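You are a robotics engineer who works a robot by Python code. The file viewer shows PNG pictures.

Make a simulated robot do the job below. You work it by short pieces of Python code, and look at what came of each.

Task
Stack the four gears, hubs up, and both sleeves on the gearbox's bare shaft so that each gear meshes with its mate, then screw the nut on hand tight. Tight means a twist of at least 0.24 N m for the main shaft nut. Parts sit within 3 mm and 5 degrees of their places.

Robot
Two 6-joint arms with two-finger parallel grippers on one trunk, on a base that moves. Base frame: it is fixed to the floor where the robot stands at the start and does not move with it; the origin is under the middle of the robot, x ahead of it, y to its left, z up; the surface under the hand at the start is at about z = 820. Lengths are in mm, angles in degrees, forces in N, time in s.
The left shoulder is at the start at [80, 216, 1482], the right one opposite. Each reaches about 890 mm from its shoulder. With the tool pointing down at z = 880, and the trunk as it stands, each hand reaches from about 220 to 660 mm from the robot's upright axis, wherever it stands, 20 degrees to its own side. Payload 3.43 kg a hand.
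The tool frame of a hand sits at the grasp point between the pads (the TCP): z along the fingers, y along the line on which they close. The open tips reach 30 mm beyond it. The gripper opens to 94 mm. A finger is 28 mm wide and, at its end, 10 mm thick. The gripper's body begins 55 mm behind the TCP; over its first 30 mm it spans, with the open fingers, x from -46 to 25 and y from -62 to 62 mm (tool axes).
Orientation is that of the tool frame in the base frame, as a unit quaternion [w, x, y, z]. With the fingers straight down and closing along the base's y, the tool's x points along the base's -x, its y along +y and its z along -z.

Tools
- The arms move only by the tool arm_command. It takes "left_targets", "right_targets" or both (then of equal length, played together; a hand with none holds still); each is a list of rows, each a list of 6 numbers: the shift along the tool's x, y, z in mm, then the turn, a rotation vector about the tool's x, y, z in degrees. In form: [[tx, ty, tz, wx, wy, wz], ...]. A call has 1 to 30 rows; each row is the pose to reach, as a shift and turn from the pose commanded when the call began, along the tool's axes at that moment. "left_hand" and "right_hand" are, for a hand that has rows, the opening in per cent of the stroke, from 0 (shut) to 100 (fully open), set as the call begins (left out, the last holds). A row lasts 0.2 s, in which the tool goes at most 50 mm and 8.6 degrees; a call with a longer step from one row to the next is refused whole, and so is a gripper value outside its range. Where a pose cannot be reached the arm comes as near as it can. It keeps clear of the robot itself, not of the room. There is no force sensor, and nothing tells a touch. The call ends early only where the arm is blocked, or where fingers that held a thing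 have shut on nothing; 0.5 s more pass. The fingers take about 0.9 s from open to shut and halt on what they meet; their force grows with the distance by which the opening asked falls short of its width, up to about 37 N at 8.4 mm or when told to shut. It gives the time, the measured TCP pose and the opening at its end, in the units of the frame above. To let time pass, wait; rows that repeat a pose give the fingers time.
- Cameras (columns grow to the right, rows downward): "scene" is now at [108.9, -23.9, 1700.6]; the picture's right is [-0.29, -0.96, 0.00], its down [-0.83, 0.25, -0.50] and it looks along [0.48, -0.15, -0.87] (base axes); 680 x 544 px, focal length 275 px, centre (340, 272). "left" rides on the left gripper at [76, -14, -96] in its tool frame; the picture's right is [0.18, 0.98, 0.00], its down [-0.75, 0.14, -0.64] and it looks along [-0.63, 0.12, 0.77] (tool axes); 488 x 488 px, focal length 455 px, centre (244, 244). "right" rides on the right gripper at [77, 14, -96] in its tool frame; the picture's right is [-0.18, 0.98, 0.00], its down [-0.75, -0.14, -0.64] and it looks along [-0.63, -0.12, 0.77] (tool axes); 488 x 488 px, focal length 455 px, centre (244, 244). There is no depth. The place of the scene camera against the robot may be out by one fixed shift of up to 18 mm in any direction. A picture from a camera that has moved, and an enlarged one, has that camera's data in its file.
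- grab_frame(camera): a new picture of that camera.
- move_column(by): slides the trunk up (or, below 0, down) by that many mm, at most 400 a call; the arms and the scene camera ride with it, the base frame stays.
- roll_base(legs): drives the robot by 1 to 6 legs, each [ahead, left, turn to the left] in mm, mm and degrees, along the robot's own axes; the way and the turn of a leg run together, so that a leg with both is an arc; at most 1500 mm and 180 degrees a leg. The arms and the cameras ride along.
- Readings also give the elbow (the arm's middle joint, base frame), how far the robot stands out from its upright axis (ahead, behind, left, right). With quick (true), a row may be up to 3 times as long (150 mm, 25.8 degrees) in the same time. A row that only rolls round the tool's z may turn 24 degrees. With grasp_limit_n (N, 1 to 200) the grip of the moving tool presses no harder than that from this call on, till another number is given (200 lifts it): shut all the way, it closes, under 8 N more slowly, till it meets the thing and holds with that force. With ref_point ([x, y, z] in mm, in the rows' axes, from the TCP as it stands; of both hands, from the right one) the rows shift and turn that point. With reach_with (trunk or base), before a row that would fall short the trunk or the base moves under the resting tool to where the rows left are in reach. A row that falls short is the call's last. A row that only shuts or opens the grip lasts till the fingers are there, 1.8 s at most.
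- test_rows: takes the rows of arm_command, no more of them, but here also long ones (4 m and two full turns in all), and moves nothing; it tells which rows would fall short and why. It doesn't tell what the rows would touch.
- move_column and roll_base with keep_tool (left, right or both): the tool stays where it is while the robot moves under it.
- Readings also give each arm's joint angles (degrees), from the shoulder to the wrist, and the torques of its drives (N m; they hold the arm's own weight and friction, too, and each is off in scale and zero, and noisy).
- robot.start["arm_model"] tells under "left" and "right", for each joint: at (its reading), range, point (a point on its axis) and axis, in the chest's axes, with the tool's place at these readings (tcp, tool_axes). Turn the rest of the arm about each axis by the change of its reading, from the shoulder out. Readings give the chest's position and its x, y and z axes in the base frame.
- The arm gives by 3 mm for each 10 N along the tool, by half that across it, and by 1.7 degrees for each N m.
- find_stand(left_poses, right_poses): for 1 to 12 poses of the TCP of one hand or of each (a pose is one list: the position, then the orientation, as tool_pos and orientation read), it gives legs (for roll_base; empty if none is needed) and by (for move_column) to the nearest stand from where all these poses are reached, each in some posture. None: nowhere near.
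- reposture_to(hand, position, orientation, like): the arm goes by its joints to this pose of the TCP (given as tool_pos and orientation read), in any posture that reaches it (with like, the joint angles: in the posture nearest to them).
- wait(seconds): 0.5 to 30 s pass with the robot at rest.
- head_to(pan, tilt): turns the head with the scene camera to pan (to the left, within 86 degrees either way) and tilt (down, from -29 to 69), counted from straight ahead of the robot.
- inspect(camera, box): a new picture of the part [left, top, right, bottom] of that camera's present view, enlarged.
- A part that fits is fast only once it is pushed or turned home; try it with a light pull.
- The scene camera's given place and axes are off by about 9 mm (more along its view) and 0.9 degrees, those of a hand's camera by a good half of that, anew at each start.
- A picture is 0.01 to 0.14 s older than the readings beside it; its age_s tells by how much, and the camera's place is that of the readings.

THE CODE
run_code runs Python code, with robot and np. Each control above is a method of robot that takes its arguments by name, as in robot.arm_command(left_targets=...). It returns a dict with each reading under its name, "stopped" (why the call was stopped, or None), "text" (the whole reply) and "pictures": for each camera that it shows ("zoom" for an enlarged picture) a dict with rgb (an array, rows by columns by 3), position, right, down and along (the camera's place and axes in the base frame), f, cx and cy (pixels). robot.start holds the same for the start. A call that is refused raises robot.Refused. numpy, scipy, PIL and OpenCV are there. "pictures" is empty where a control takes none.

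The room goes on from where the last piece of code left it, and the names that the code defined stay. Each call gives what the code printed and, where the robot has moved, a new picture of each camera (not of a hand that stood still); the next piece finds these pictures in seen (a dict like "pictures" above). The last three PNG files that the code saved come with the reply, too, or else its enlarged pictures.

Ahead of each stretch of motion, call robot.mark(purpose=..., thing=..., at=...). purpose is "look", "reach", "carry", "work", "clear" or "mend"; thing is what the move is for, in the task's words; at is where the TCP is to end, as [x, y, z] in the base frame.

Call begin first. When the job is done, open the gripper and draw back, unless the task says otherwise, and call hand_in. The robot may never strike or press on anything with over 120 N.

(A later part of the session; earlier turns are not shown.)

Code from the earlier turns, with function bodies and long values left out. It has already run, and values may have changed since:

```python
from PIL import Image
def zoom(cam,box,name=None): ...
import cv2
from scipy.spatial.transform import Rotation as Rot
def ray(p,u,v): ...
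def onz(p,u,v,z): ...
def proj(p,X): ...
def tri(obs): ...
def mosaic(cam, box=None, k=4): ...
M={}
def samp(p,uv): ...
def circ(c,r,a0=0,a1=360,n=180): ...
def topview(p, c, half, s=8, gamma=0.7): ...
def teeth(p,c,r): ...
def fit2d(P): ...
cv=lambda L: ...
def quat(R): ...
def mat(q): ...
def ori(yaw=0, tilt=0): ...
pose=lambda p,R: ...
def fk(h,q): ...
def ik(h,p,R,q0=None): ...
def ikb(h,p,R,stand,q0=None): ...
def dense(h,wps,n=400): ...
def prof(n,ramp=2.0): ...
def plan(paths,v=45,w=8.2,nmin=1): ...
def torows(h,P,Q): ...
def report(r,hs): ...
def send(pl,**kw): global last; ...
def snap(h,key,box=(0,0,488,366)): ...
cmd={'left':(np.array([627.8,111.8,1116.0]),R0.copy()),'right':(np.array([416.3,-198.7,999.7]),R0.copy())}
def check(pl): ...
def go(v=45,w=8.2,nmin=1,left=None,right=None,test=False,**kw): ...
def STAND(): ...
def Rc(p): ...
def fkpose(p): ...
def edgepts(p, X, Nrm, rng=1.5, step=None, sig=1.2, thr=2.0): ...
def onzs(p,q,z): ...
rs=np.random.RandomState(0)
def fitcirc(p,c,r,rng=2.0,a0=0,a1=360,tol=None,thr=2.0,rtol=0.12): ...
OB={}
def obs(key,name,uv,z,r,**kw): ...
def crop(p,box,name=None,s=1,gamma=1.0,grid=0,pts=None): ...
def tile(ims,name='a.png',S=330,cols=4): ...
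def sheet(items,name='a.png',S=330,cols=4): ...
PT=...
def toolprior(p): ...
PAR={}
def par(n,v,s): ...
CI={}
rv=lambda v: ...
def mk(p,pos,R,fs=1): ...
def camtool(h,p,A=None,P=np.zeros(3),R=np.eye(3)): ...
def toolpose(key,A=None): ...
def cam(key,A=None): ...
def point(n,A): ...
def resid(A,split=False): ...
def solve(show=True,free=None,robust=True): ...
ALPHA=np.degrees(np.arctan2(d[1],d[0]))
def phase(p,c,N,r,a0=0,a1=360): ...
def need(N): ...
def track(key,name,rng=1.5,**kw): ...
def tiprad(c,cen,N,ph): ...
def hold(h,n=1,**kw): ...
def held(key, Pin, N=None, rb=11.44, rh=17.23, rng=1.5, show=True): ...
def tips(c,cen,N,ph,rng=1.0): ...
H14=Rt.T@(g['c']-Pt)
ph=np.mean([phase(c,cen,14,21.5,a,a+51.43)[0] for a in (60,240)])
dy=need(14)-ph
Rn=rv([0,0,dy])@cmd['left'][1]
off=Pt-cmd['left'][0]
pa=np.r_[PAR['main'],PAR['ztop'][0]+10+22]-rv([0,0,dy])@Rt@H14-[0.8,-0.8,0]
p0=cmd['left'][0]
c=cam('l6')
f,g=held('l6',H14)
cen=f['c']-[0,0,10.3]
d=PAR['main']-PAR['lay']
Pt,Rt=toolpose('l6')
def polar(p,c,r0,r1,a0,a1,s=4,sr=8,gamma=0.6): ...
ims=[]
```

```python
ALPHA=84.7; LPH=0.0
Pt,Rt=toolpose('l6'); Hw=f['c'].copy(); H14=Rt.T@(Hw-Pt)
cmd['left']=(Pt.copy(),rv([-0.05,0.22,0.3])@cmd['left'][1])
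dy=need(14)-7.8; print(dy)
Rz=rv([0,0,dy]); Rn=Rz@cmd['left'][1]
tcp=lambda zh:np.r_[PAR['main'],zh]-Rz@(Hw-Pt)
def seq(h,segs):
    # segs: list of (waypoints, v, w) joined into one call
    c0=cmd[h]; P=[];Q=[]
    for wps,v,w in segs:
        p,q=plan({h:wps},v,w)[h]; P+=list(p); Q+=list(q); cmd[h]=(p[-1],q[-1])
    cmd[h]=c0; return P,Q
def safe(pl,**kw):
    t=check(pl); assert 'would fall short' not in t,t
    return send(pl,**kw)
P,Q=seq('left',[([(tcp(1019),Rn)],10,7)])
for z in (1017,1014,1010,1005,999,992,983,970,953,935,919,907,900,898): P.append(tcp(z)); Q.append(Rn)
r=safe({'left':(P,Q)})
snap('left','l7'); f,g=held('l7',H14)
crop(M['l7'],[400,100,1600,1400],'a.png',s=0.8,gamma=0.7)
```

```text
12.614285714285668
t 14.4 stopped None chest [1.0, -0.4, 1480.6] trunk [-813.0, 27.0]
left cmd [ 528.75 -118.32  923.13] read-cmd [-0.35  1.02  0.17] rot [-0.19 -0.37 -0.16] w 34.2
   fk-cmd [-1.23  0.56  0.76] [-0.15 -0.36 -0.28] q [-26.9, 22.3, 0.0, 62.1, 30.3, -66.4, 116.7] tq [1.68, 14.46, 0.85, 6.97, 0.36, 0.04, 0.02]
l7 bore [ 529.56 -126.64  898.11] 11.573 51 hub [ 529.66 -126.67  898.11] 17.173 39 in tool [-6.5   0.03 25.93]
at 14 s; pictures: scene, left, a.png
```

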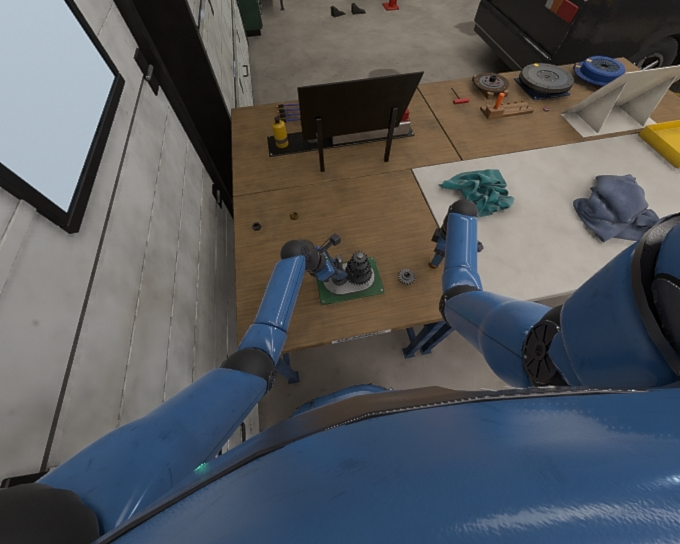

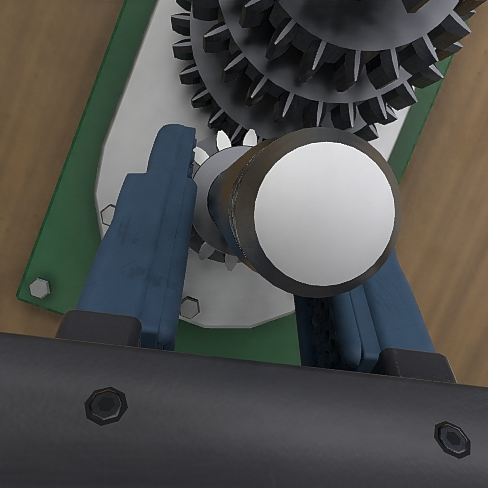

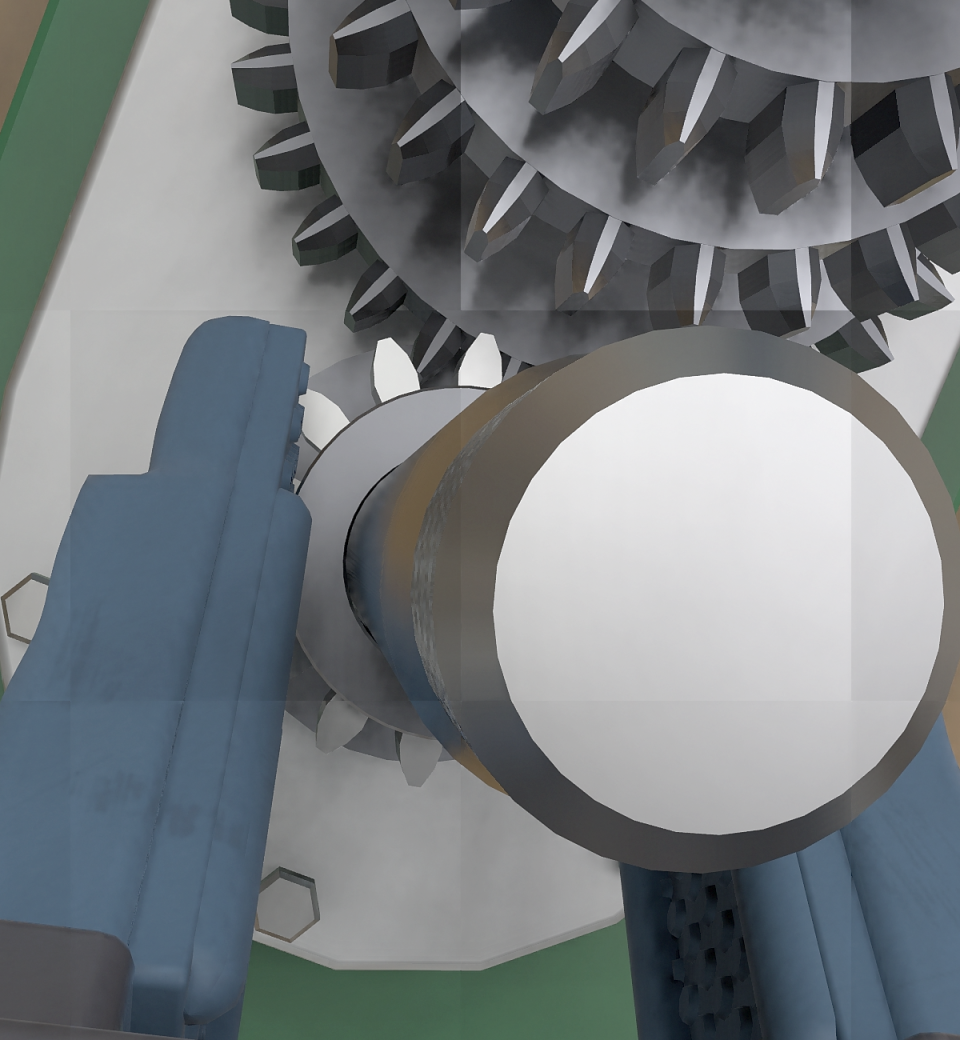

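```python
track('l7','topf',1.2); track('l7','L2',a0=20,a1=130); track('l7','L1',a0=0,a1=95)
solve(['left','main','lay','ztop','zcol','zL1','v_l7'])
f,g=held('l7',H14)
dz=PAR['zcol'][0]+22.1-f['c'][2]; print(dz)
r=go(left=[(cmd['left'][0]+[0,-0.2,dz],cmd['left'][1])],v=5)
snap('left','l8'); f,g=held('l8',H14)
track('l8','topf',1.2); track('l8','L2',a0=20,a1=115); track('l8','L1',a0=0,a1=95)
solve(['left','main','lay','ztop','zcol','zL1','v_l8']); f,g=held('l8',H14)
crop(M['l8'],[600,250,1300,950],'a.png',s=1,gamma=0.7)
```

```text
l7 topf d [0.11 0.52] r 7.93 [8.] 160
l7 L2 d [0.06 0.77] r 33.51 [33.71] 136
l7 L1 d [0.05 0.71] r 40.95 [41.22] 125
left [-1.54  -0.539  3.788  0.123 -0.262  0.062] +- [0.4  0.19 0.7  0.06 0.06 0.07]
lay [ 523.685 -192.959] +- [0.29 0.25]
main [ 529.813 -127.326] +- [0.28 0.24]
zL1 [872.125] +- [0.72]
zcol [860.065] +- [0.76]
ztop [992.138] +- [0.79]
v_l7 [ 0.045 -0.32   0.291  0.015 -0.026  0.002] +- [0.31 0.27 0.35 0.06 0.07 0.07]
cost 220.0358666015378 {('r0', 'g19_b'): 8.4, ('s0', 'g29_b'): 11.6, ('s0', 'g29_h'): 17.3, ('s0', 'g24_b'): 6.8, ('s0', 'g24_h'): 7.3, ('s0', 'g14_b'): 9.5, ('s0', 'g14_h'): 6.7, ('l2', 'g24_d'): 8.9, ('s0', 'sl2_b'): 6.8, ('right', 'tool'): 14.1, 'prior': 27.7}
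l7 bore [ 529.42 -127.05  898.4 ] 11.766 52 hub [ 529.75 -127.05  898.4 ] 17.454 38 in tool [-6.45  0.01 25.97]
-16.237653496613802
t 15.9 stopped None chest [0.1, -1.4, 1480.7] trunk [-813.0, 27.0]
left cmd [ 528.75 -118.52  906.89] read-cmd [-0.35 -0.18  1.01] rot [-0.1  -0.31 -0.27] w 34.2
   fk-cmd [-0.99  0.66  1.63] [-0.19 -0.37 -0.19] q [-26.9, 23.1, 0.0, 58.0, 31.1, -63.5, 114.9] tq [2.18, 15.9, 0.93, 6.54, 0.39, 0.06, -0.02]
l8 bore [ 529.23 -127.55  882.29] 11.888 55 hub [ 529.73 -127.5   882.29] 17.44 43 in tool [-6.45 -0.01 25.97]
l8 topf d [ 0.16 -0.45] r 7.94 [8.] 160
l8 L2 d [ 0.04 -0.12] r 33.5 [33.72] 119
l8 L1 d [ 0.05 -0.13] r 40.9 [41.21] 115
left [-1.469 -0.521  3.603  0.134 -0.258  0.071] +- [0.38 0.18 0.67 0.06 0.06 0.07]
lay [ 523.667 -193.035] +- [0.25 0.24]
main [ 529.805 -127.4  ] +- [0.25 0.23]
zL1 [872.189] +- [0.68]
zcol [860.142] +- [0.73]
ztop [992.249] +- [0.73]
v_l8 [ 0.04   0.341  0.241 -0.004 -0.038  0.013] +- [0.27 0.24 0.3  0.06 0.06 0.07]
cost 223.26859767826537 {('r0', 'g19_b'): 8.4, ('s0', 'g29_b'): 11.5, ('s0', 'g29_h'): 17.4, ('s0', 'g24_b'): 6.8, ('s0', 'g24_h'): 7.2, ('s0', 'g14_b'): 9.5, ('s0', 'g14_h'): 6.7, ('l2', 'g24_d'): 8.9, ('s0', 'sl2_b'): 6.8, ('right', 'tool'): 14.1, 'prior': 29.0}
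l8 bore [ 529.29 -127.15  882.53] 11.902 55 hub [ 529.76 -127.13  882.53] 17.476 42 in tool [-6.48  0.02 25.95]
at 16 s; pictures: scene, left, a.png
```

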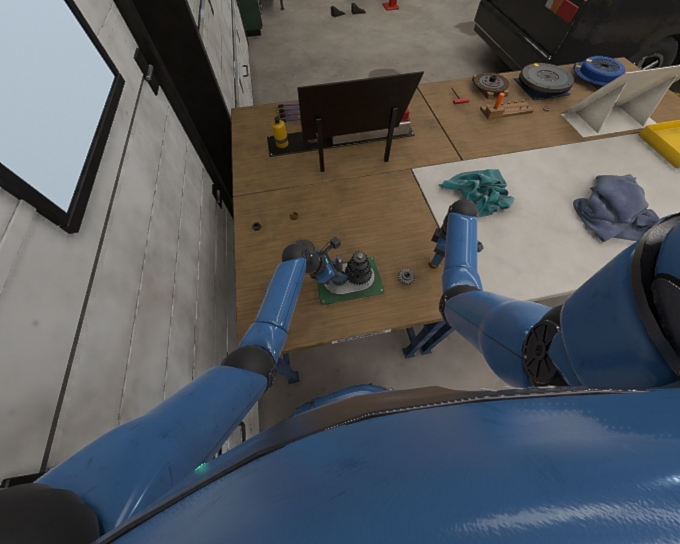

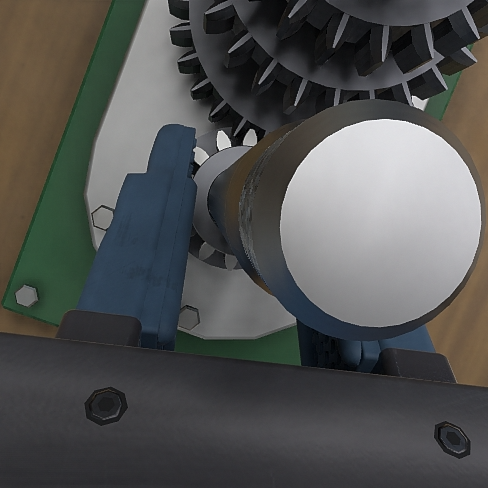

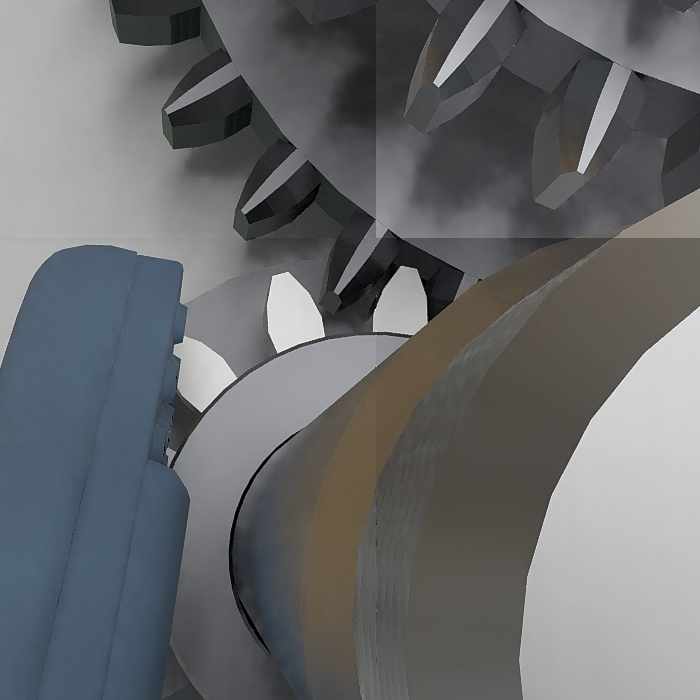

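```python
snap('right','r4',(122,0,366,244)); track('r4','sl2_o'); f=track('r4','sl2_b'); del OB['r4','sl2_o'],OB['r4','sl2_b']
assert np.linalg.norm(f['c'][:2]-PAR['sl2'])<2
Pt,Rt=toolpose('r3'); print('right tool-cmd',Pt-cmd['right'][0],np.degrees(Rot.from_matrix(Rt@cmd['right'][1].T).as_rotvec()),PAR['zs2'],PAR['zd'])
pr=cmd['right'][0]+np.r_[PAR['sl2'],862]-Pt
robot.mark(purpose='clear',thing='smallest gear',at=[525,-50,975])
r=hold('left',left_hand=52)
p0,Rl=cmd['left']
robot.mark(purpose='reach',thing='tall sleeve (right hand) and 24-tooth gear (left hand)',at=[float(a) for a in pr])
r=go(left=[(p0+[-6,48,42],Rl),([545,10,955],ori(90,18)),([*PAR['g24'],893],ori(83.35))],right=[(pr,cmd['right'][1])],v=40)
snap('right','r5',(122,0,366,366)); f=track('r5','sl2_b'); track('r5','sl2_o')
Pt,Rt=toolpose('r5'); print('sleeve in tool',Rt.T@(f['c']-Pt))
M['sg1']=zoom('scene',[310,240,400,312]); crop(M['sg1'],[100,50,520,400],'a.png',s=2,gamma=0.6)
```

```text
r4 sl2_o d [-1.33 -0.69] r 17.93 [17.95] 160
r4 sl2_b d [-1.54 -0.85] r 11.13 [11.17] 159
right tool-cmd [-0.43  -0.115  0.187] [-0.094  0.065 -0.087] [839.738] [831.56]
t 17.0 stopped None chest [-0.2, -0.9, 1480.7] trunk [-813.0, 27.0]
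left cmd [ 528.75 -118.52  906.89] read-cmd [-1.65 -0.28  0.41] rot [ 0.03  0.06 -0.21] w 49.1
   fk-cmd [-0.17  0.96  1.88] [-0.03  0.1  -0.22] q [-26.8, 23.5, 0.0, 57.5, 31.1, -63.9, 115.0] tq [0.55, 15.89, 0.91, 6.97, 0.85, 0.32, 0.03]
t 19.3 stopped None chest [0.4, -0.5, 1481.6] trunk [-813.0, 27.0]
left cmd [574.89  92.97 893.  ] read-cmd [0.61 0.43 2.9 ] rot [ 0.17  0.15 -0.32] w 49.1
   fk-cmd [0.1  0.82 3.45] [ 0.23  0.13 -0.28] q [-13.9, 27.5, 0.0, 55.3, -0.2, -83.0, 97.0] tq [1.31, 16.0, 1.01, 6.69, 0.18, 0.06, -0.06]
right cmd [ 496.3  -476.93  861.81] read-cmd [-0.1   1.13 -0.61] rot [-0.19  0.17 -0.08] w 55.1
   fk-cmd [-0.86  0.83  0.63] [-0.17  0.09 -0.05] q [32.0, 25.2, 0.0, 52.7, -0.2, -77.9, -76.9] tq [0.23, 17.17, 1.31, 7.33, -0.05, -0.13, -0.02]
r5 sl2_b d [-0.43 -0.44] r 11.12 [11.17] 149
r5 sl2_o d [ 0.16 -0.03] r 17.53 [17.95] 133
sleeve in tool [ 1.397 -0.387 22.067]
at 19 s; pictures: scene, right, left, a.png
```

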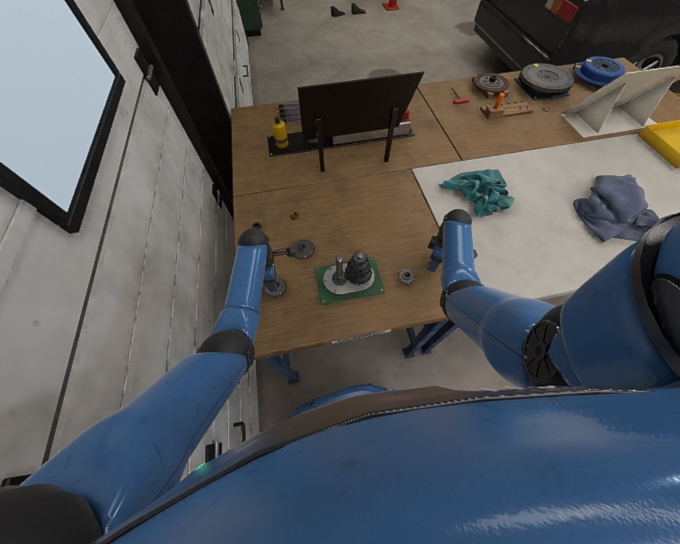

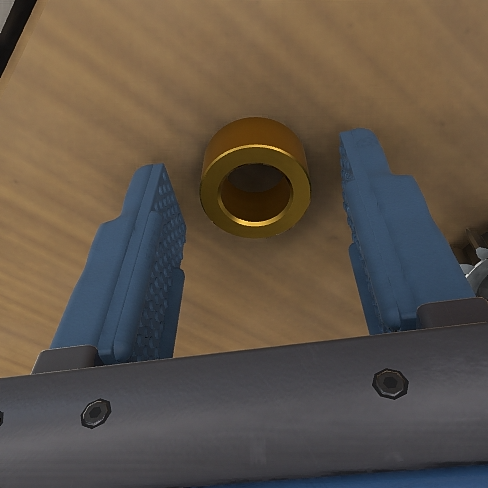

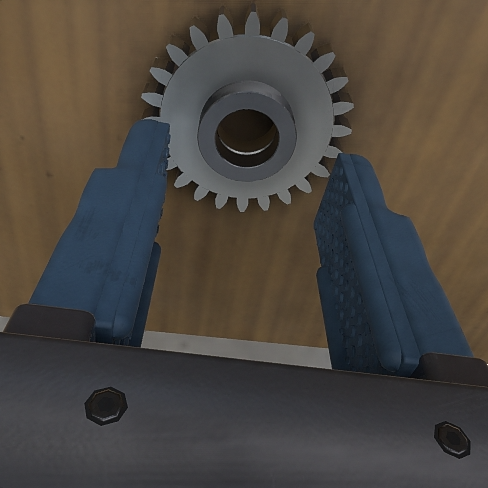

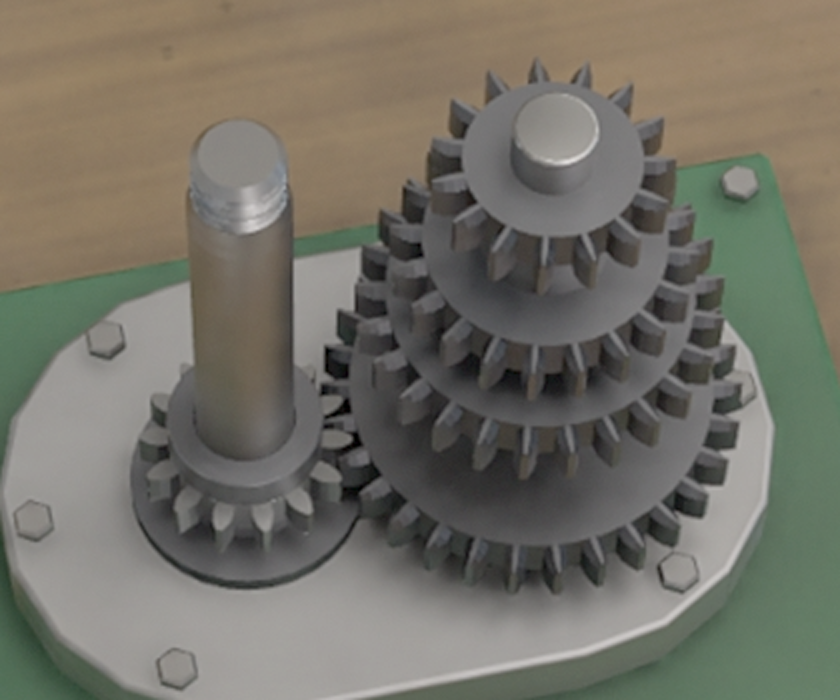

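```python
del OB['r5','sl2_o']
r=hold('right',right_hand=0)
assert 30<r['right_width']<38
p0,Rr=cmd['right']; HS=np.array([1.4,0,22.0]); Rn=ori(84.7)
pa=np.r_[PAR['main'],PAR['ztop'][0]+25+20]-Rn@HS
robot.mark(purpose='carry',thing='tall sleeve',at=[float(pa[0]),float(pa[1]),941.])
r=go(right=[(p0+[1,5,35],Rr),([518,-280,1042],ori(72)),(pa,Rn)],v=45)
snap('right','r6'); c=cam('r6')
crop(M['r6'],[400,0,1700,1100],'a.png',s=0.9,gamma=0.7,pts=[proj(c,circ([*PAR['main'],PAR['ztop'][0]],8,n=40)),proj(c,circ([*PAR['main'],PAR['zcol'][0]+22],17.3,n=40))])
```

```text
t 20.4 stopped None chest [0.3, -0.4, 1481.6] trunk [-813.0, 27.0]
right cmd [ 496.3  -476.93  861.81] read-cmd [ 0.1   1.03 -0.31] rot [-0.09  0.21 -0.08] w 34.1
   fk-cmd [-0.97  1.32  0.43] [ 0.02  0.21 -0.08] q [32.0, 25.3, 0.0, 52.5, -0.1, -78.0, -76.9] tq [-0.26, 17.64, 1.33, 6.59, -0.04, 0.13, -0.03]
NOT MOVED 12 rows right hand would fall short: row 8, 9, 10, 11, 12 (row 8: joint 5 at its end (1 is at the shoulder); short by 12.0 mm and 1.0 degrees; no clear posture reaches the last pose from here; it does with the base -71.0 mm ahead and 71.0 to the left; it does with the tool turned by [-1.0, -15.0, 0.0] degrees about the base axes; with reach_with the robot looks for a place from which the rows are in reach)
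right [ 497. -475.  879.] [ 32.  24.   0.  57.  -0. -82. -77.] 0.0
right [ 498. -466.  912.] [ 31.  22.   0.  67.  -0. -89. -78.] 0.0
right [ 501. -442.  948.] [ 28.  20.   0.  76.  -0. -96. -81.] 0.0
right [ 505. -411.  977.] [  25.   18.    0.   84.   -0. -102.  -81.] 0.0
right [ 509. -375. 1002.] [  20.   17.    0.   90.   -0. -107.  -81.] 0.0
right [ 513. -337. 1023.] [  16.   17.    0.   95.   -0. -111.  -81.] 0.0
right [ 516. -297. 1038.] [  11.   17.    0.   98.    0. -114.  -80.] 0.0
right [ 520. -255. 1047.] [   5.   16.    0.   99.    0. -115.  -79.] 3.0
right [ 524. -212. 1053.] [  -0.   17.    0.  100.    0. -115.  -77.] 6.2
right [ 527. -169. 1058.] [  -6.   18.    0.   99.    0. -115.  -75.] 7.2
right [ 529. -140. 1059.] [  -9.   19.    0.   98.    0. -115.  -74.] 6.5
right [ 530. -126. 1059.] [ -11.   19.    0.   97.    0. -115.  -73.] 5.7
Traceback (most recent call last):
  File "code30", line 7, in <module>
    r=go(right=[(p0+[1,5,35],Rr),([518,-280,1042],ori(72)),(pa,Rn)],v=45)
  File "code10", line 19, in go
    if not test: raise RuntimeError('short')
                 ^^^^^^^^^^^^^^^^^^^^^^^^^^^
RuntimeError: short
at 20 s; pictures: scene, right
```

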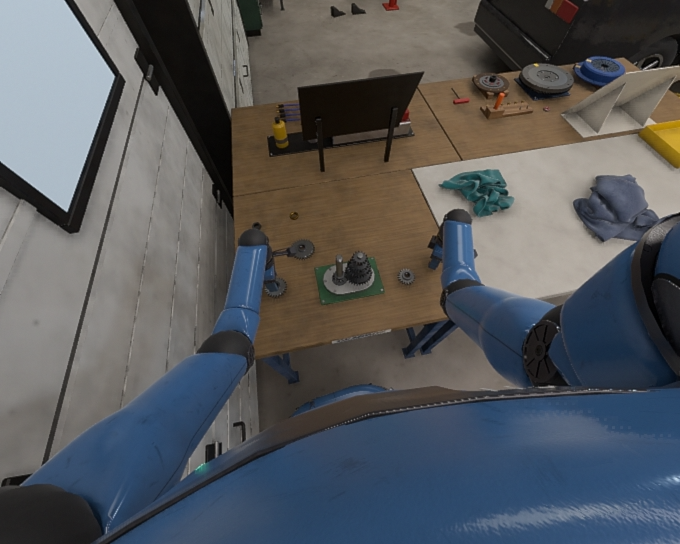

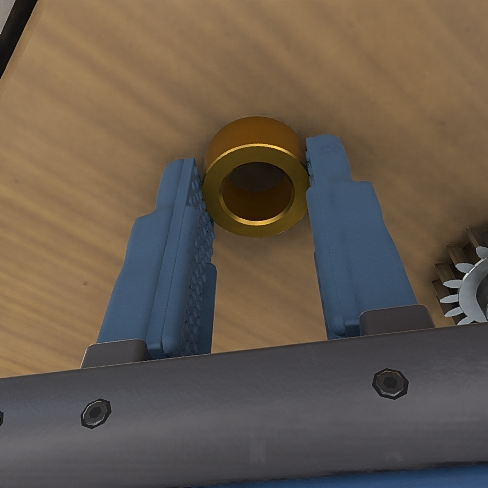

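```python
pa=np.r_[PAR['main'],PAR['ztop'][0]+8+20]-Rn@HS
r=go(right=[(p0+[1,5,35],Rr),([526,-280,1030],ori(72)),(pa,Rn)],v=45)
snap('right','r6'); c=cam('r6')
crop(M['r6'],[400,0,1700,1100],'a.png',s=0.9,gamma=0.7,pts=[proj(c,circ([*PAR['main'],PAR['ztop'][0]],8,n=40)),proj(c,circ([*PAR['main'],PAR['zcol'][0]+22],17.3,n=40))])
```

```text
t 23.9 stopped None chest [0.6, -0.4, 1481.6] trunk [-813.0, 27.0]
right cmd [ 529.93 -126.01 1042.25] read-cmd [-2.43  1.91  0.35] rot [ 0.08 -0.08  0.03] w 34.1
   fk-cmd [-2.24  1.14  1.17] [ 0.09  0.   -0.06] q [-11.4, 18.9, 0.0, 95.4, 0.1, -114.3, -73.2] tq [-0.52, 16.02, 1.49, 7.01, -0.08, -0.13, 0.0]
at 24 s; pictures: scene, right, a.png
```

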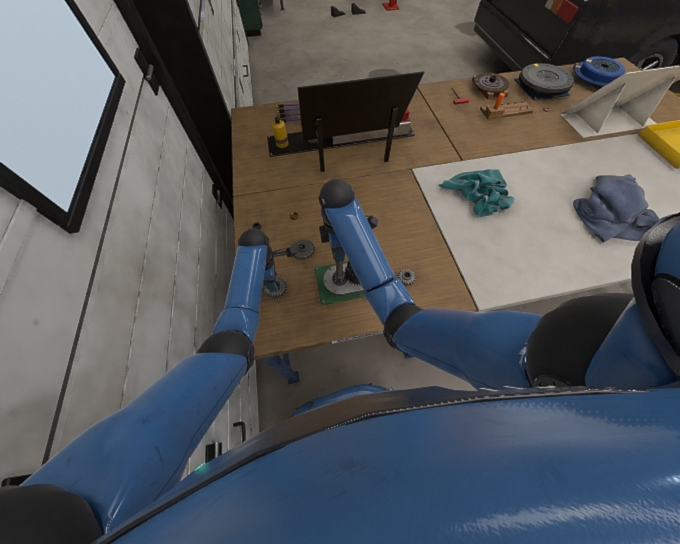

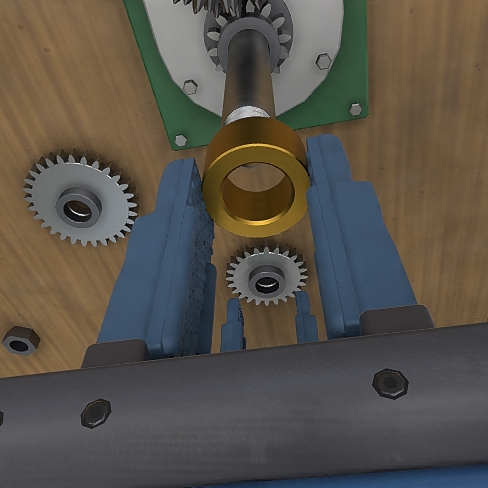

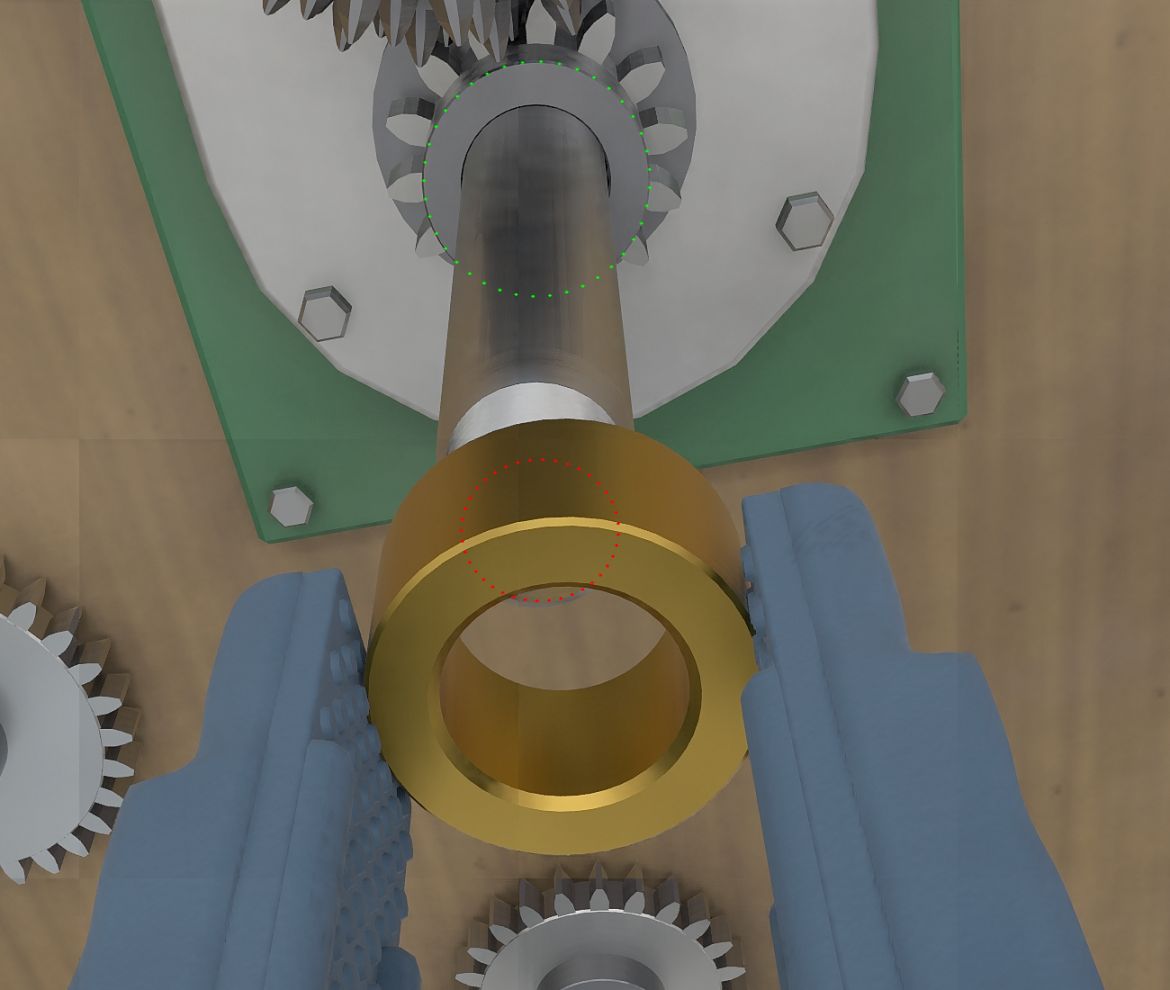

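```python
par('zH1',882.2,3); CI['s14_h']=('main','zH1','rh14')
track('r6','s14_h',1.0,a0=150,a1=380); track('r6','g29_b'); track('r6','g29_h',1.0); track('r6','g24_b'); track('r6','g24_h',1.0)
c=cam('r6')
for uv in [(921,396),(291,509),(806,225),(323,318)]:
    q=np.array([400+uv[0]/0.9,uv[1]/0.9]); n=min(['b%d'%i for i in range(1,9)],key=lambda n:np.linalg.norm(proj(c,point(n,PAR))-q)); e=proj(c,point(n,PAR))-q; print(n,e)
    if np.linalg.norm(e)<10: PT['r6',n]=q
solve(['right','main','ztop','zH1','zcol','v_r6','zs2','sl2','rsb'])
Pt5,Rt5=toolpose('r5'); HS=Rt5.T@(np.r_[PAR['sl2'],PAR['zs2']]-Pt5); HS[1]=0; print(HS)
f,g=held('r6',HS,rb=11.15,rh=17.9)
Pt,Rt=toolpose('r6'); d=PAR['main']-f['c'][:2]; print('offset',d,'tool-cmd',Pt-cmd['right'][0])
assert np.linalg.norm(d)<4 and abs(f['r']-PAR['rsb'][0])<0.15
p0,Rn=cmd['right']; zo=Pt[2]-p0[2]; zend=PAR['ztop'][0]+3.5-55
zs=[Pt[2]-2,Pt[2]-4,Pt[2]-7,Pt[2]-11,Pt[2]-16,Pt[2]-22,Pt[2]-30,Pt[2]-42,Pt[2]-58,Pt[2]-75,zend+13,zend+4,zend]
P=[np.r_[p0[:2]+d*min(1,(i+1)/1.5),z-zo] for i,z in enumerate(zs)]
r=safe({'right':(P,[Rn]*len(P))})
snap('right','r7'); f,g=held('r7',HS,rb=11.15,rh=17.9)
crop(M['r7'],[400,0,1700,1464],'a.png',s=0.6,gamma=0.7)
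```

```text
r6 s14_h d [ 0.15 -0.03] r 17.17 [17.3] 101
r6 g29_b d [-0.09 -0.4 ] r 11.24 [11.26] 139
r6 g29_h d [-0.03 -0.4 ] r 17.52 [17.47] 115
r6 g24_b d [ 0.32 -0.07] r 11.21 [11.26] 156
r6 g24_h d [ 0.36 -0.09] r 17.51 [17.47] 139
b4 [ 1.908 -1.462]
b5 [ 1.929 -0.489]
b6 [2.659 1.257]
b8 [3.536 0.249]
right [ 5.923 -1.809 -4.21   0.453 -0.114  0.45 ] +- [0.4  0.16 0.65 0.05 0.06 0.07]
main [ 529.86  -127.361] +- [0.21 0.22]
sl2 [ 495.828 -477.158] +- [0.43 0.33]
zcol [860.059] +- [0.65]
ztop [992.253] +- [0.68]
zs2 [839.421] +- [0.78]
rsb [11.175] +- [0.06]
zH1 [882.421] +- [0.79]
v_r6 [-0.161  0.003  0.209 -0.005 -0.008  0.029] +- [0.27 0.34 0.36 0.07 0.06 0.06]
cost 240.1568983512317 {('r0', 'g19_b'): 9.0, ('s0', 'g29_b'): 9.8, ('s0', 'g29_h'): 20.4, ('s0', 'g24_b'): 6.5, ('s0', 'g24_h'): 6.9, ('s0', 'g14_b'): 9.1, ('s0', 'g14_h'): 7.5, ('l2', 'g24_d'): 9.0, ('s0', 'sl2_b'): 6.8, ('right', 'tool'): 13.6, 'prior': 30.1}
[ 1.041  0.    22.569]
r6 bore [ 527.98 -125.73 1020.6 ] 11.164 160 hub [ 528.05 -125.44 1020.6 ] 17.977 114 in tool [ 1.01  0.02 22.57]
offset [ 1.881 -1.633] tool-cmd [-1.758  1.506  0.922]
t 27.0 stopped None chest [0.5, -0.4, 1481.6] trunk [-813.0, 27.0]
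right cmd [ 531.82 -127.64  939.83] read-cmd [-1.82  0.84 -0.63] rot [0.   0.   0.03] w 34.1
   fk-cmd [-2.36  0.71  0.53] [0.08 0.1  0.01] q [-11.1, 16.6, 0.0, 80.0, 0.1, -96.7, -73.6] tq [0.1, 16.54, 1.21, 8.55, -0.16, 0.15, -0.05]
r7 bore [ 530.3  -127.56  917.48] 12.266 103 hub [ 530.28 -127.58  917.48] 17.537 85 in tool [ 0.58 -0.02 22.57]
at 27 s; pictures: scene, right, a.png
```

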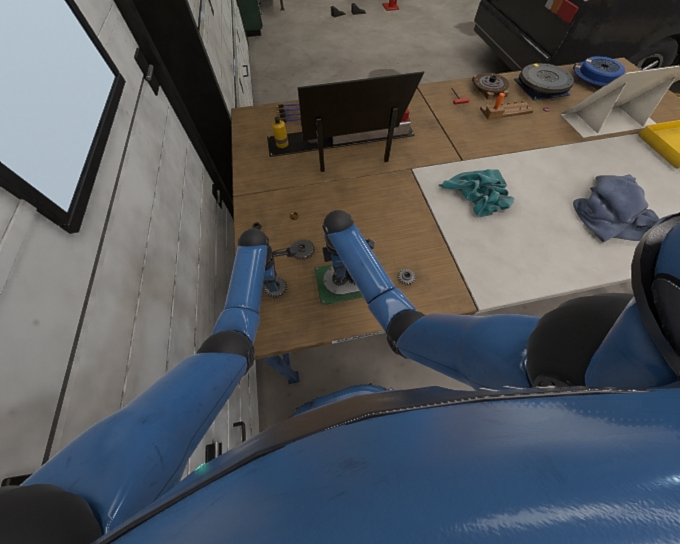

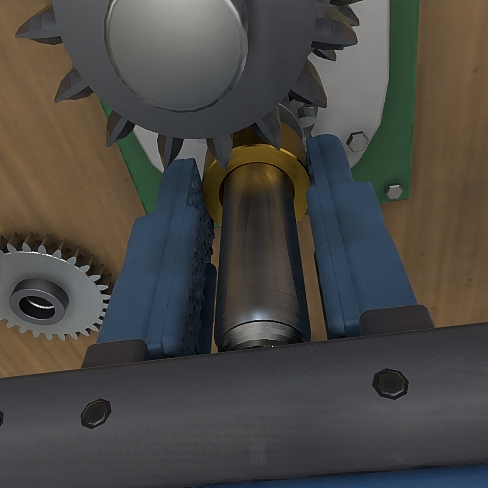

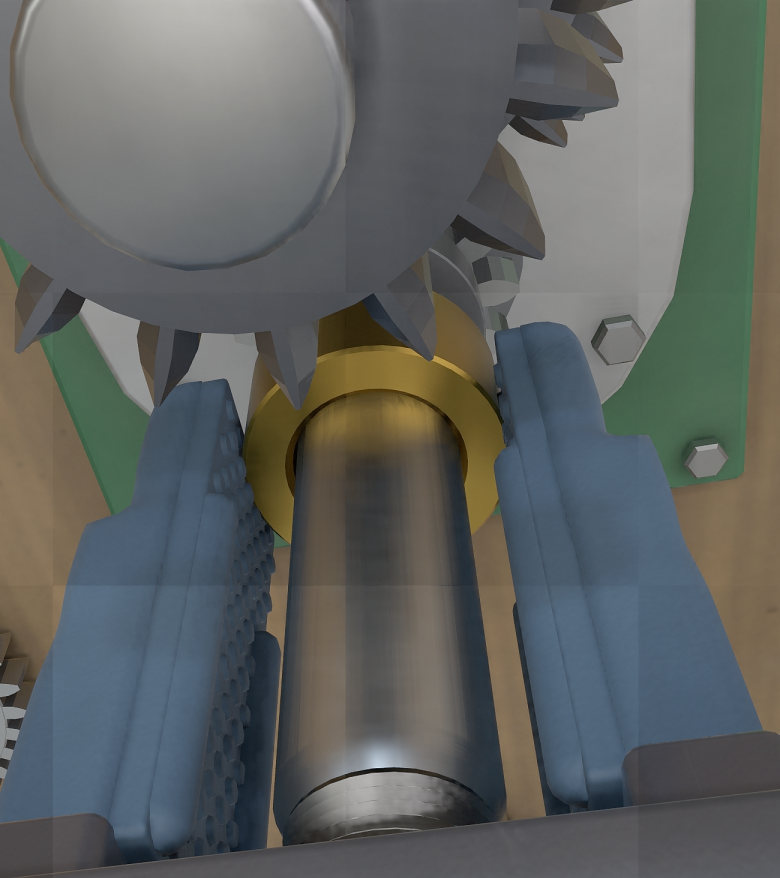

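```python
robot.mark(purpose='clear',thing='tall sleeve',at=[530,-135,1030])
r=hold('right',right_hand=54)
p0,Rn=cmd['right']
robot.mark(purpose='reach',thing='19-tooth gear',at=[float(PAR['g19'][0]),float(PAR['g19'][1]),863.])
r=go(right=[(np.r_[p0[:2],1012],Rn),([530,-150,1031],Rn),([510,-255,1020],ori(80)),([*(PAR['g19']+[0.7,-0.4]),888],ori(74.8))])
snap('right','r8'); track('r8','g19_b'); track('r8','g19_h',1.0); track('r8','g19_d',1.0)
M['sg2']=zoom('scene',[310,240,400,312]); crop(M['sg2'],[100,50,520,400],'a.png',s=2,gamma=0.6,pts=[proj(cam('sg2'),circ([*PAR['main'],901.6],17.95,n=30))])
```

```text
t 27.5 stopped None chest [0.6, -0.4, 1481.6] trunk [-813.0, 27.0]
right cmd [ 531.82 -127.64  939.83] read-cmd [-1.12  0.14 -0.63] rot [0.   0.   0.03] w 50.2
   fk-cmd [-1.86  1.17  0.21] [0.17 0.12 0.03] q [-11.1, 16.7, 0.0, 79.8, 0.2, -96.6, -73.6] tq [-0.43, 15.36, 1.16, 7.58, -0.08, -0.14, -0.03]
t 30.7 stopped None chest [0.5, -0.5, 1481.6] trunk [-813.0, 27.0]
right cmd [ 476.78 -360.36  888.  ] read-cmd [-2.58  1.26  0.8 ] rot [0.25 0.05 0.34] w 50.2
   fk-cmd [-2.3   1.14  1.25] [0.22 0.01 0.3 ] q [20.1, 10.6, 0.0, 79.1, 0.2, -89.8, -95.2] tq [0.1, 13.74, 1.28, 7.46, -0.06, -0.18, -0.05]
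r8 g19_b d [-0.33 -0.8 ] r 11.26 [11.25] 123
r8 g19_h d [-0.25 -0.72] r 17.49 [17.48] 151
r8 g19_d d [-0.25 -0.72] r 24.7 [24.57] 68
at 31 s; pictures: scene, right, a.png
```

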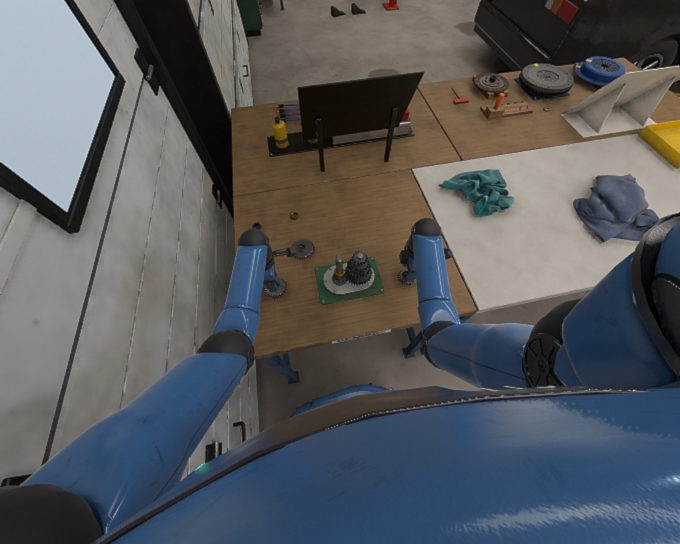

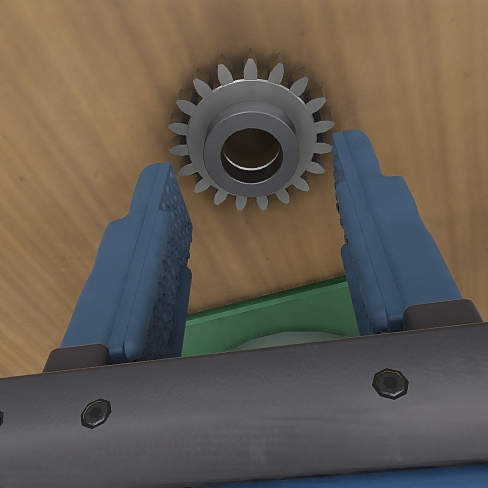

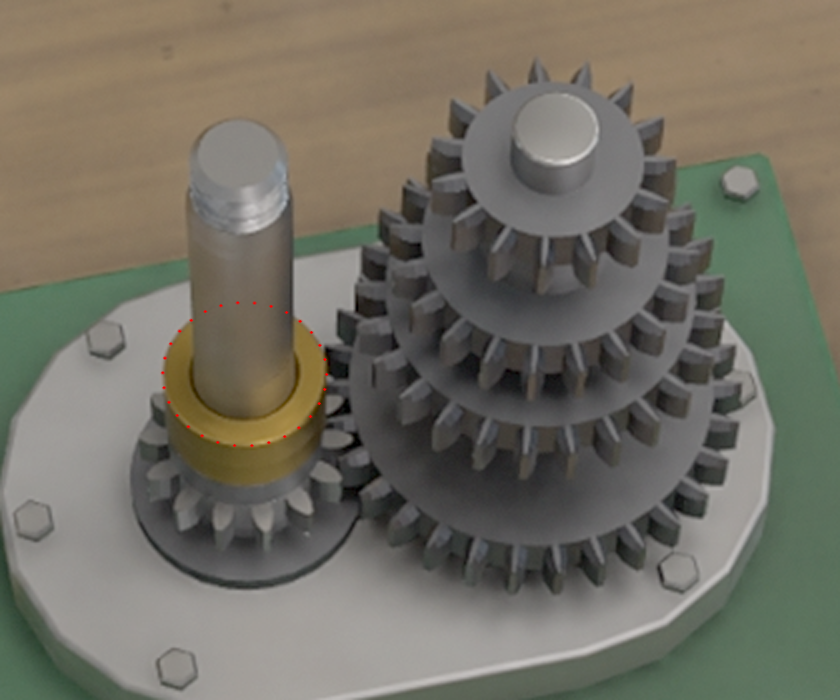

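```python
def resync(h,key):
    Pt,Rt=toolpose(key); cmd[h]=(Pt.copy(),cmd[h][1])
def layphase(key):
    c=cam(key); X=circ([*PAR['lay'],PAR['zL4'][0]],21,n=1440); a=samp(c,proj(c,X))[:,2]; c0=cam('sg'); b=samp(c0,proj(c0,X))[:,2]
    a-=a.mean(); b-=b.mean(); s=[(a*np.roll(b,k)).sum() for k in range(-40,41)]; return (np.argmax(s)-40)/4
print('layshaft turned',layphase('sg2'))
solve(['g19','v_r8'],free=['g19','v_r8'])
c=cam('r8'); ph=phase(c,[*PAR['g19'],PAR['zd'][0]],19,29)[0]; print('phase',ph); tips(c,[*PAR['g19'],PAR['zd'][0]],19,ph)
resync('right','r8'); Rr=cmd['right'][1]
r=go(right=[([*PAR['g19'],PAR['zh'][0]+21.5],Rr)],v=16)
r=hold('right',right_hand=0)
assert 31<r['right_width']<37
HG=np.array([0,0,21.5])
snap('right','r9',(122,0,366,366)); f,g=held('r9',HG,rb=11.25,rh=17.48)
c=cam('r9'); cen=g['c']-[0,0,10.2]; ph=np.mean([phase(c,cen,19,29,a,a+2*360/19)[0] for a in (56,236)]); print('phase',ph); tips(c,cen,19,ph)
dy=need(19)-ph; print(dy); assert abs(dy-9.9)<5
p0=cmd['right'][0]; Rn=rv([0,0,dy])@Rr; pa=np.r_[PAR['main'],PAR['ztop'][0]+7+43.5]
robot.mark(purpose='carry',thing='19-tooth gear',at=[float(pa[0]),float(pa[1]),946.])
r=go(right=[(p0+[1,1,40],Rr),([503,-285,1015],rv([0,0,dy/2])@Rr),([520,-225,1036],Rn),(pa,Rn)],v=42)
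snap('right','r10'); c=cam('r10'); f,g=held('r10',HG,rb=11.25,rh=17.48)
crop(M['r10'],[400,0,1700,1200],'a.png',s=0.8,gamma=0.7,pts=[proj(c,circ([*PAR['main'],901.6],17.95,n=40)),OB['r10','hh'][::3]])
```

```text
layshaft turned 0.0
g19 [ 476.08  -359.963] +- [0.02 0.03]
v_r8 [ 0.363  0.914 -0.324 -0.006  0.005  0.001] +- [0.09 0.12 0.2  0.08 0.08 0.08]
cost 251.47886098507124 {('r0', 'g19_b'): 9.0, ('s0', 'g29_b'): 9.8, ('s0', 'g29_h'): 20.4, ('s0', 'g24_b'): 6.5, ('s0', 'g24_h'): 6.9, ('s0', 'g14_b'): 9.1, ('s0', 'g14_h'): 7.5, ('l2', 'g24_d'): 9.0, ('s0', 'sl2_b'): 6.8, ('right', 'tool'): 13.6, 'prior': 34.4}
phase -1.1243167488837795
tips [ 476.22 -359.72] 31.544 17
t 31.5 stopped None chest [0.5, -0.6, 1481.6] trunk [-813.0, 27.0]
right cmd [ 476.08 -359.96  863.52] read-cmd [-0.58 -0.94  0.88] rot [ 0.27  0.21 -0.17] w 50.2
   fk-cmd [-1.12 -0.22  0.97] [ 0.25  0.1  -0.11] q [20.2, 11.5, 0.0, 73.4, 0.2, -85.1, -94.9] tq [-0.75, 13.66, 1.23, 6.93, -0.06, -0.02, 0.01]
t 32.2 stopped None chest [0.1, -0.3, 1481.6] trunk [-813.0, 27.0]
right cmd [ 476.08 -359.96  863.52] read-cmd [-0.38 -0.84  0.98] rot [ 0.25  0.05 -0.17] w 34.1
   fk-cmd [-0.22 -0.55  1.16] [ 0.22  0.01 -0.11] q [20.2, 11.6, 0.0, 73.3, 0.2, -85.0, -94.9] tq [-0.16, 14.08, 1.25, 6.9, -0.03, 0.01, -0.04]
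r9 bore [ 475.85 -361.46  842.53] 11.144 126 hub [ 475.97 -361.15  842.53] 17.107 114 in tool [ 0.51  0.13 21.5 ]
phase -1.2480494719388977
tips [ 476.01 -361.19] 31.346 12
10.158575787728367
t 35.0 stopped None chest [0.9, -0.5, 1481.6] trunk [-813.0, 27.0]
right cmd [ 529.86 -127.36 1042.75] read-cmd [ 2.94 -1.04 -0.35] rot [-0.16  0.01 -0.06] w 34.1
   fk-cmd [ 1.64 -0.19  0.94] [-0.18 -0.05  0.06] q [-11.1, 19.4, 0.0, 94.7, -0.2, -114.1, -74.0] tq [0.22, 16.55, 1.21, 8.16, 0.02, -0.08, -0.1]
r10 bore [ 532.45 -128.98 1021.53] 11.064 129 hub [ 532.49 -128.75 1021.53] 17.06 112 in tool [ 0.52  0.08 21.5 ]
at 35 s; pictures: scene, right, a.png
```

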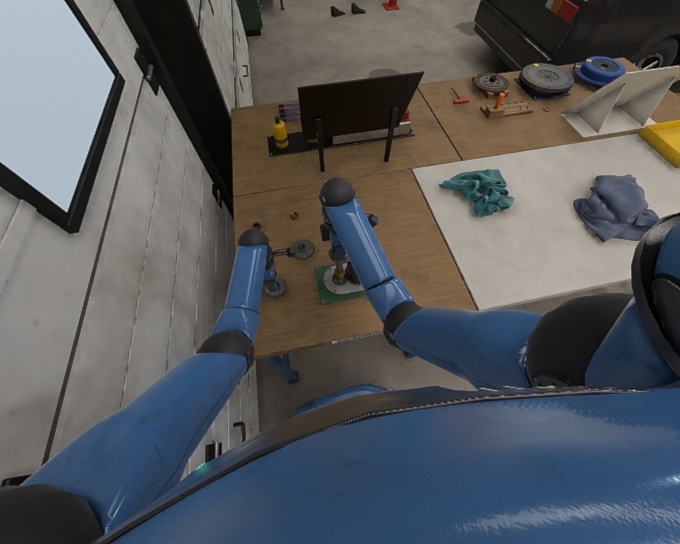

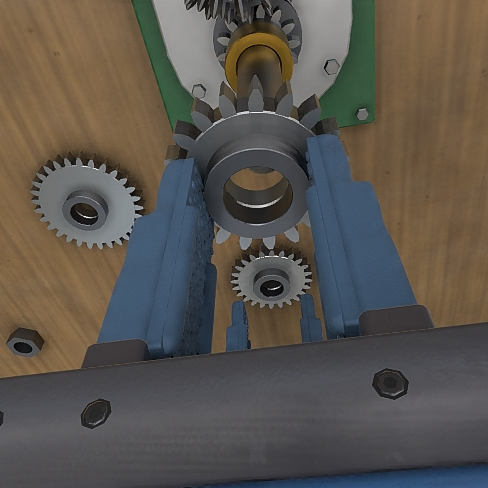

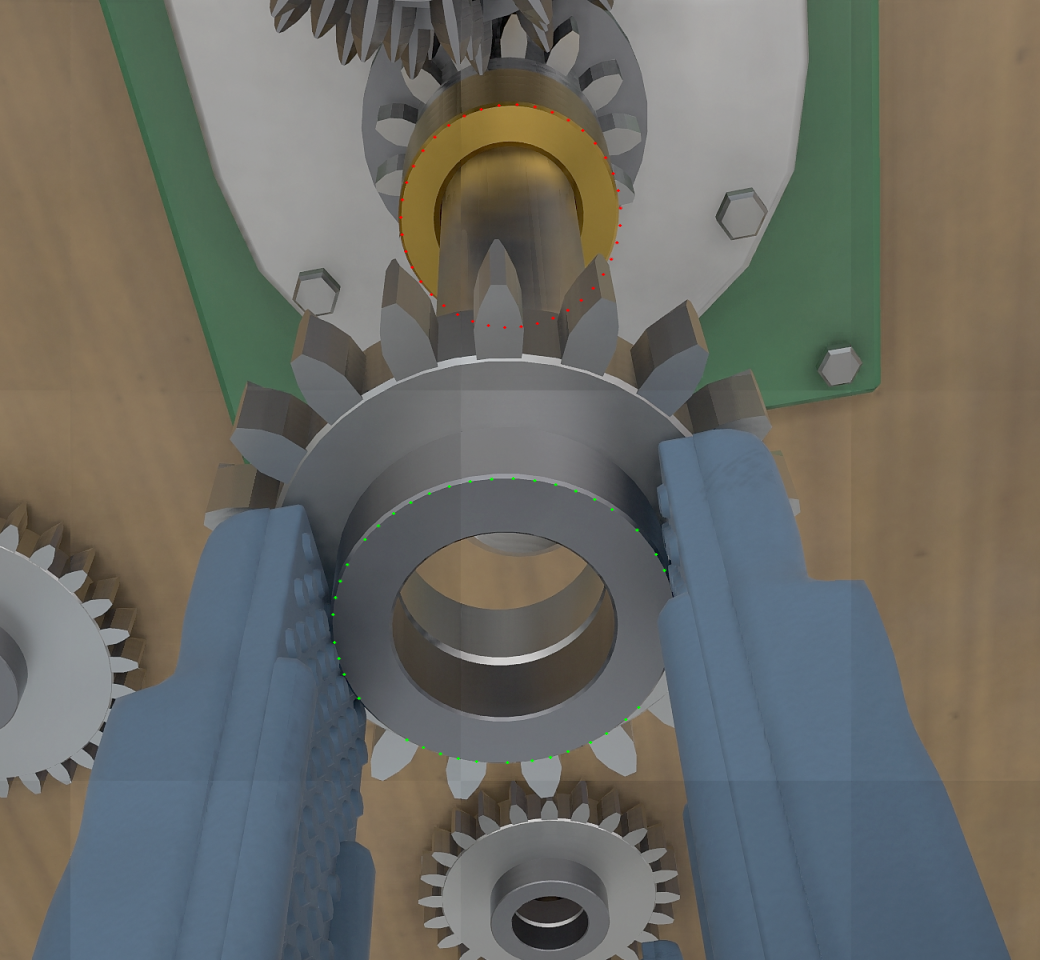

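```python
def bolts(key,L):
    c=cam(key)
    for q in L:
        q=np.array(q); n=min(['b%d'%i for i in range(1,9)],key=lambda n:np.linalg.norm(proj(c,point(n,PAR))-q)); e=proj(c,point(n,PAR))-q; print(n,e)
        if np.linalg.norm(e)<25: PT[key,n]=q
par('zS1',901.6,1); CI['ss2_o']=('main','zS1','rso')
track('r10','g29_b'); track('r10','g29_h',1.0); track('r10','g24_b'); track('r10','g24_h',1.0)
bolts('r10',[(400+839/0.8,369/0.8),(400+742/0.8,218/0.8)])
solve(['v_r10'],free=['v_r10'])
HG=np.array([0.1,0,22.1]); f,g=held('r10',HG,rb=11.25,rh=17.3); tips(cam('r10'),g['c']-[0,0,10.2],19,need(19))
Pt,Rt=toolpose('r10'); d=PAR['main']-g['c'][:2]; print('offset',d,'tool-cmd',Pt-cmd['right'][0])
assert np.linalg.norm(d)<4
def lower(h,Pt,d,zend,slow_end=True):
    p0,Rn=cmd[h]; zo=Pt[2]-p0[2]; D=Pt[2]-zend
    a=[2,2,3,4,5,6]; b=[7,5,4,3,2,1] if slow_end else [8,4,1.5]
    rest=D-sum(a)-sum(b)
    while rest<0: a=a[:-1]; rest=D-sum(a)-sum(b)
    n=int(np.ceil(rest/12)); wv=np.sin(np.pi*(np.arange(n)+1.5)/(n+2)); st=a+list(rest*wv/wv.sum())+b
    zs=Pt[2]-np.cumsum(st); P=[np.r_[p0[:2]+d*min(1,(i+1)/1.5),z-zo] for i,z in enumerate(zs)]
    return safe({h:(P,[Rn]*len(P))})
r=lower('right',Pt,d,924.4+22.1)
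snap('right','r11'); f,g=held('r11',HG,rb=11.25,rh=17.3)
M['sg3']=zoom('scene',[310,240,400,312]); crop(M['sg3'],[100,50,520,400],'b.png',s=2,gamma=0.6)
crop(M['r11'],[400,0,1700,1464],'a.png',s=0.6,gamma=0.7)
```

```text
r10 g29_b d [-0.32 -0.26] r 11.24 [11.25] 143
r10 g29_h d [-0.25 -0.26] r 17.5 [17.48] 119
r10 g24_b d [-0.2  -0.37] r 11.19 [11.25] 151
r10 g24_h d [-0.13 -0.42] r 17.5 [17.48] 137
b4 [ 2.201 -0.661]
b6 [1.706 1.386]
v_r10 [-0.233  0.087  0.393 -0.011 -0.04  -0.038] +- [0.25 0.17 0.22 0.04 0.05 0.03]
cost 267.8335508694467 {('r0', 'g19_b'): 9.0, ('s0', 'g29_b'): 9.8, ('s0', 'g29_h'): 20.4, ('s0', 'g24_b'): 6.5, ('s0', 'g24_h'): 6.9, ('s0', 'g14_b'): 9.1, ('s0', 'g14_h'): 7.5, ('l2', 'g24_d'): 9.0, ('s0', 'sl2_b'): 6.8, ('right', 'tool'): 13.6, 'prior': 35.7}
r10 bore [ 532.33 -128.51 1021.32] 11.118 129 hub [ 532.36 -128.28 1021.32] 17.145 113 in tool [ 0.12  0.02 22.1 ]
tips [ 532.48 -128.4 ] 31.386 9
offset [-2.503  0.915] tool-cmd [ 2.518 -0.749  0.671]
t 38.5 stopped None chest [0.6, -0.6, 1482.1] trunk [-813.0, 27.0]
right cmd [ 527.36 -126.45  945.83] read-cmd [ 3.34 -1.45  0.77] rot [-0.16  0.01 -0.06] w 34.1
   fk-cmd [ 0.69 -1.03  1.06] [-0.2  -0.06  0.02] q [-11.2, 16.3, 0.0, 81.6, -0.2, -97.9, -73.8] tq [-0.29, 15.37, 1.33, 7.04, 0.34, -0.5, -0.09]
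r11 bore [ 529.64 -128.15  924.41] 11.532 90 hub [ 529.59 -128.16  924.41] 17.186 87 in tool [ 0.1   0.05 22.1 ]
at 39 s; pictures: scene, right, b.png, a.png
```

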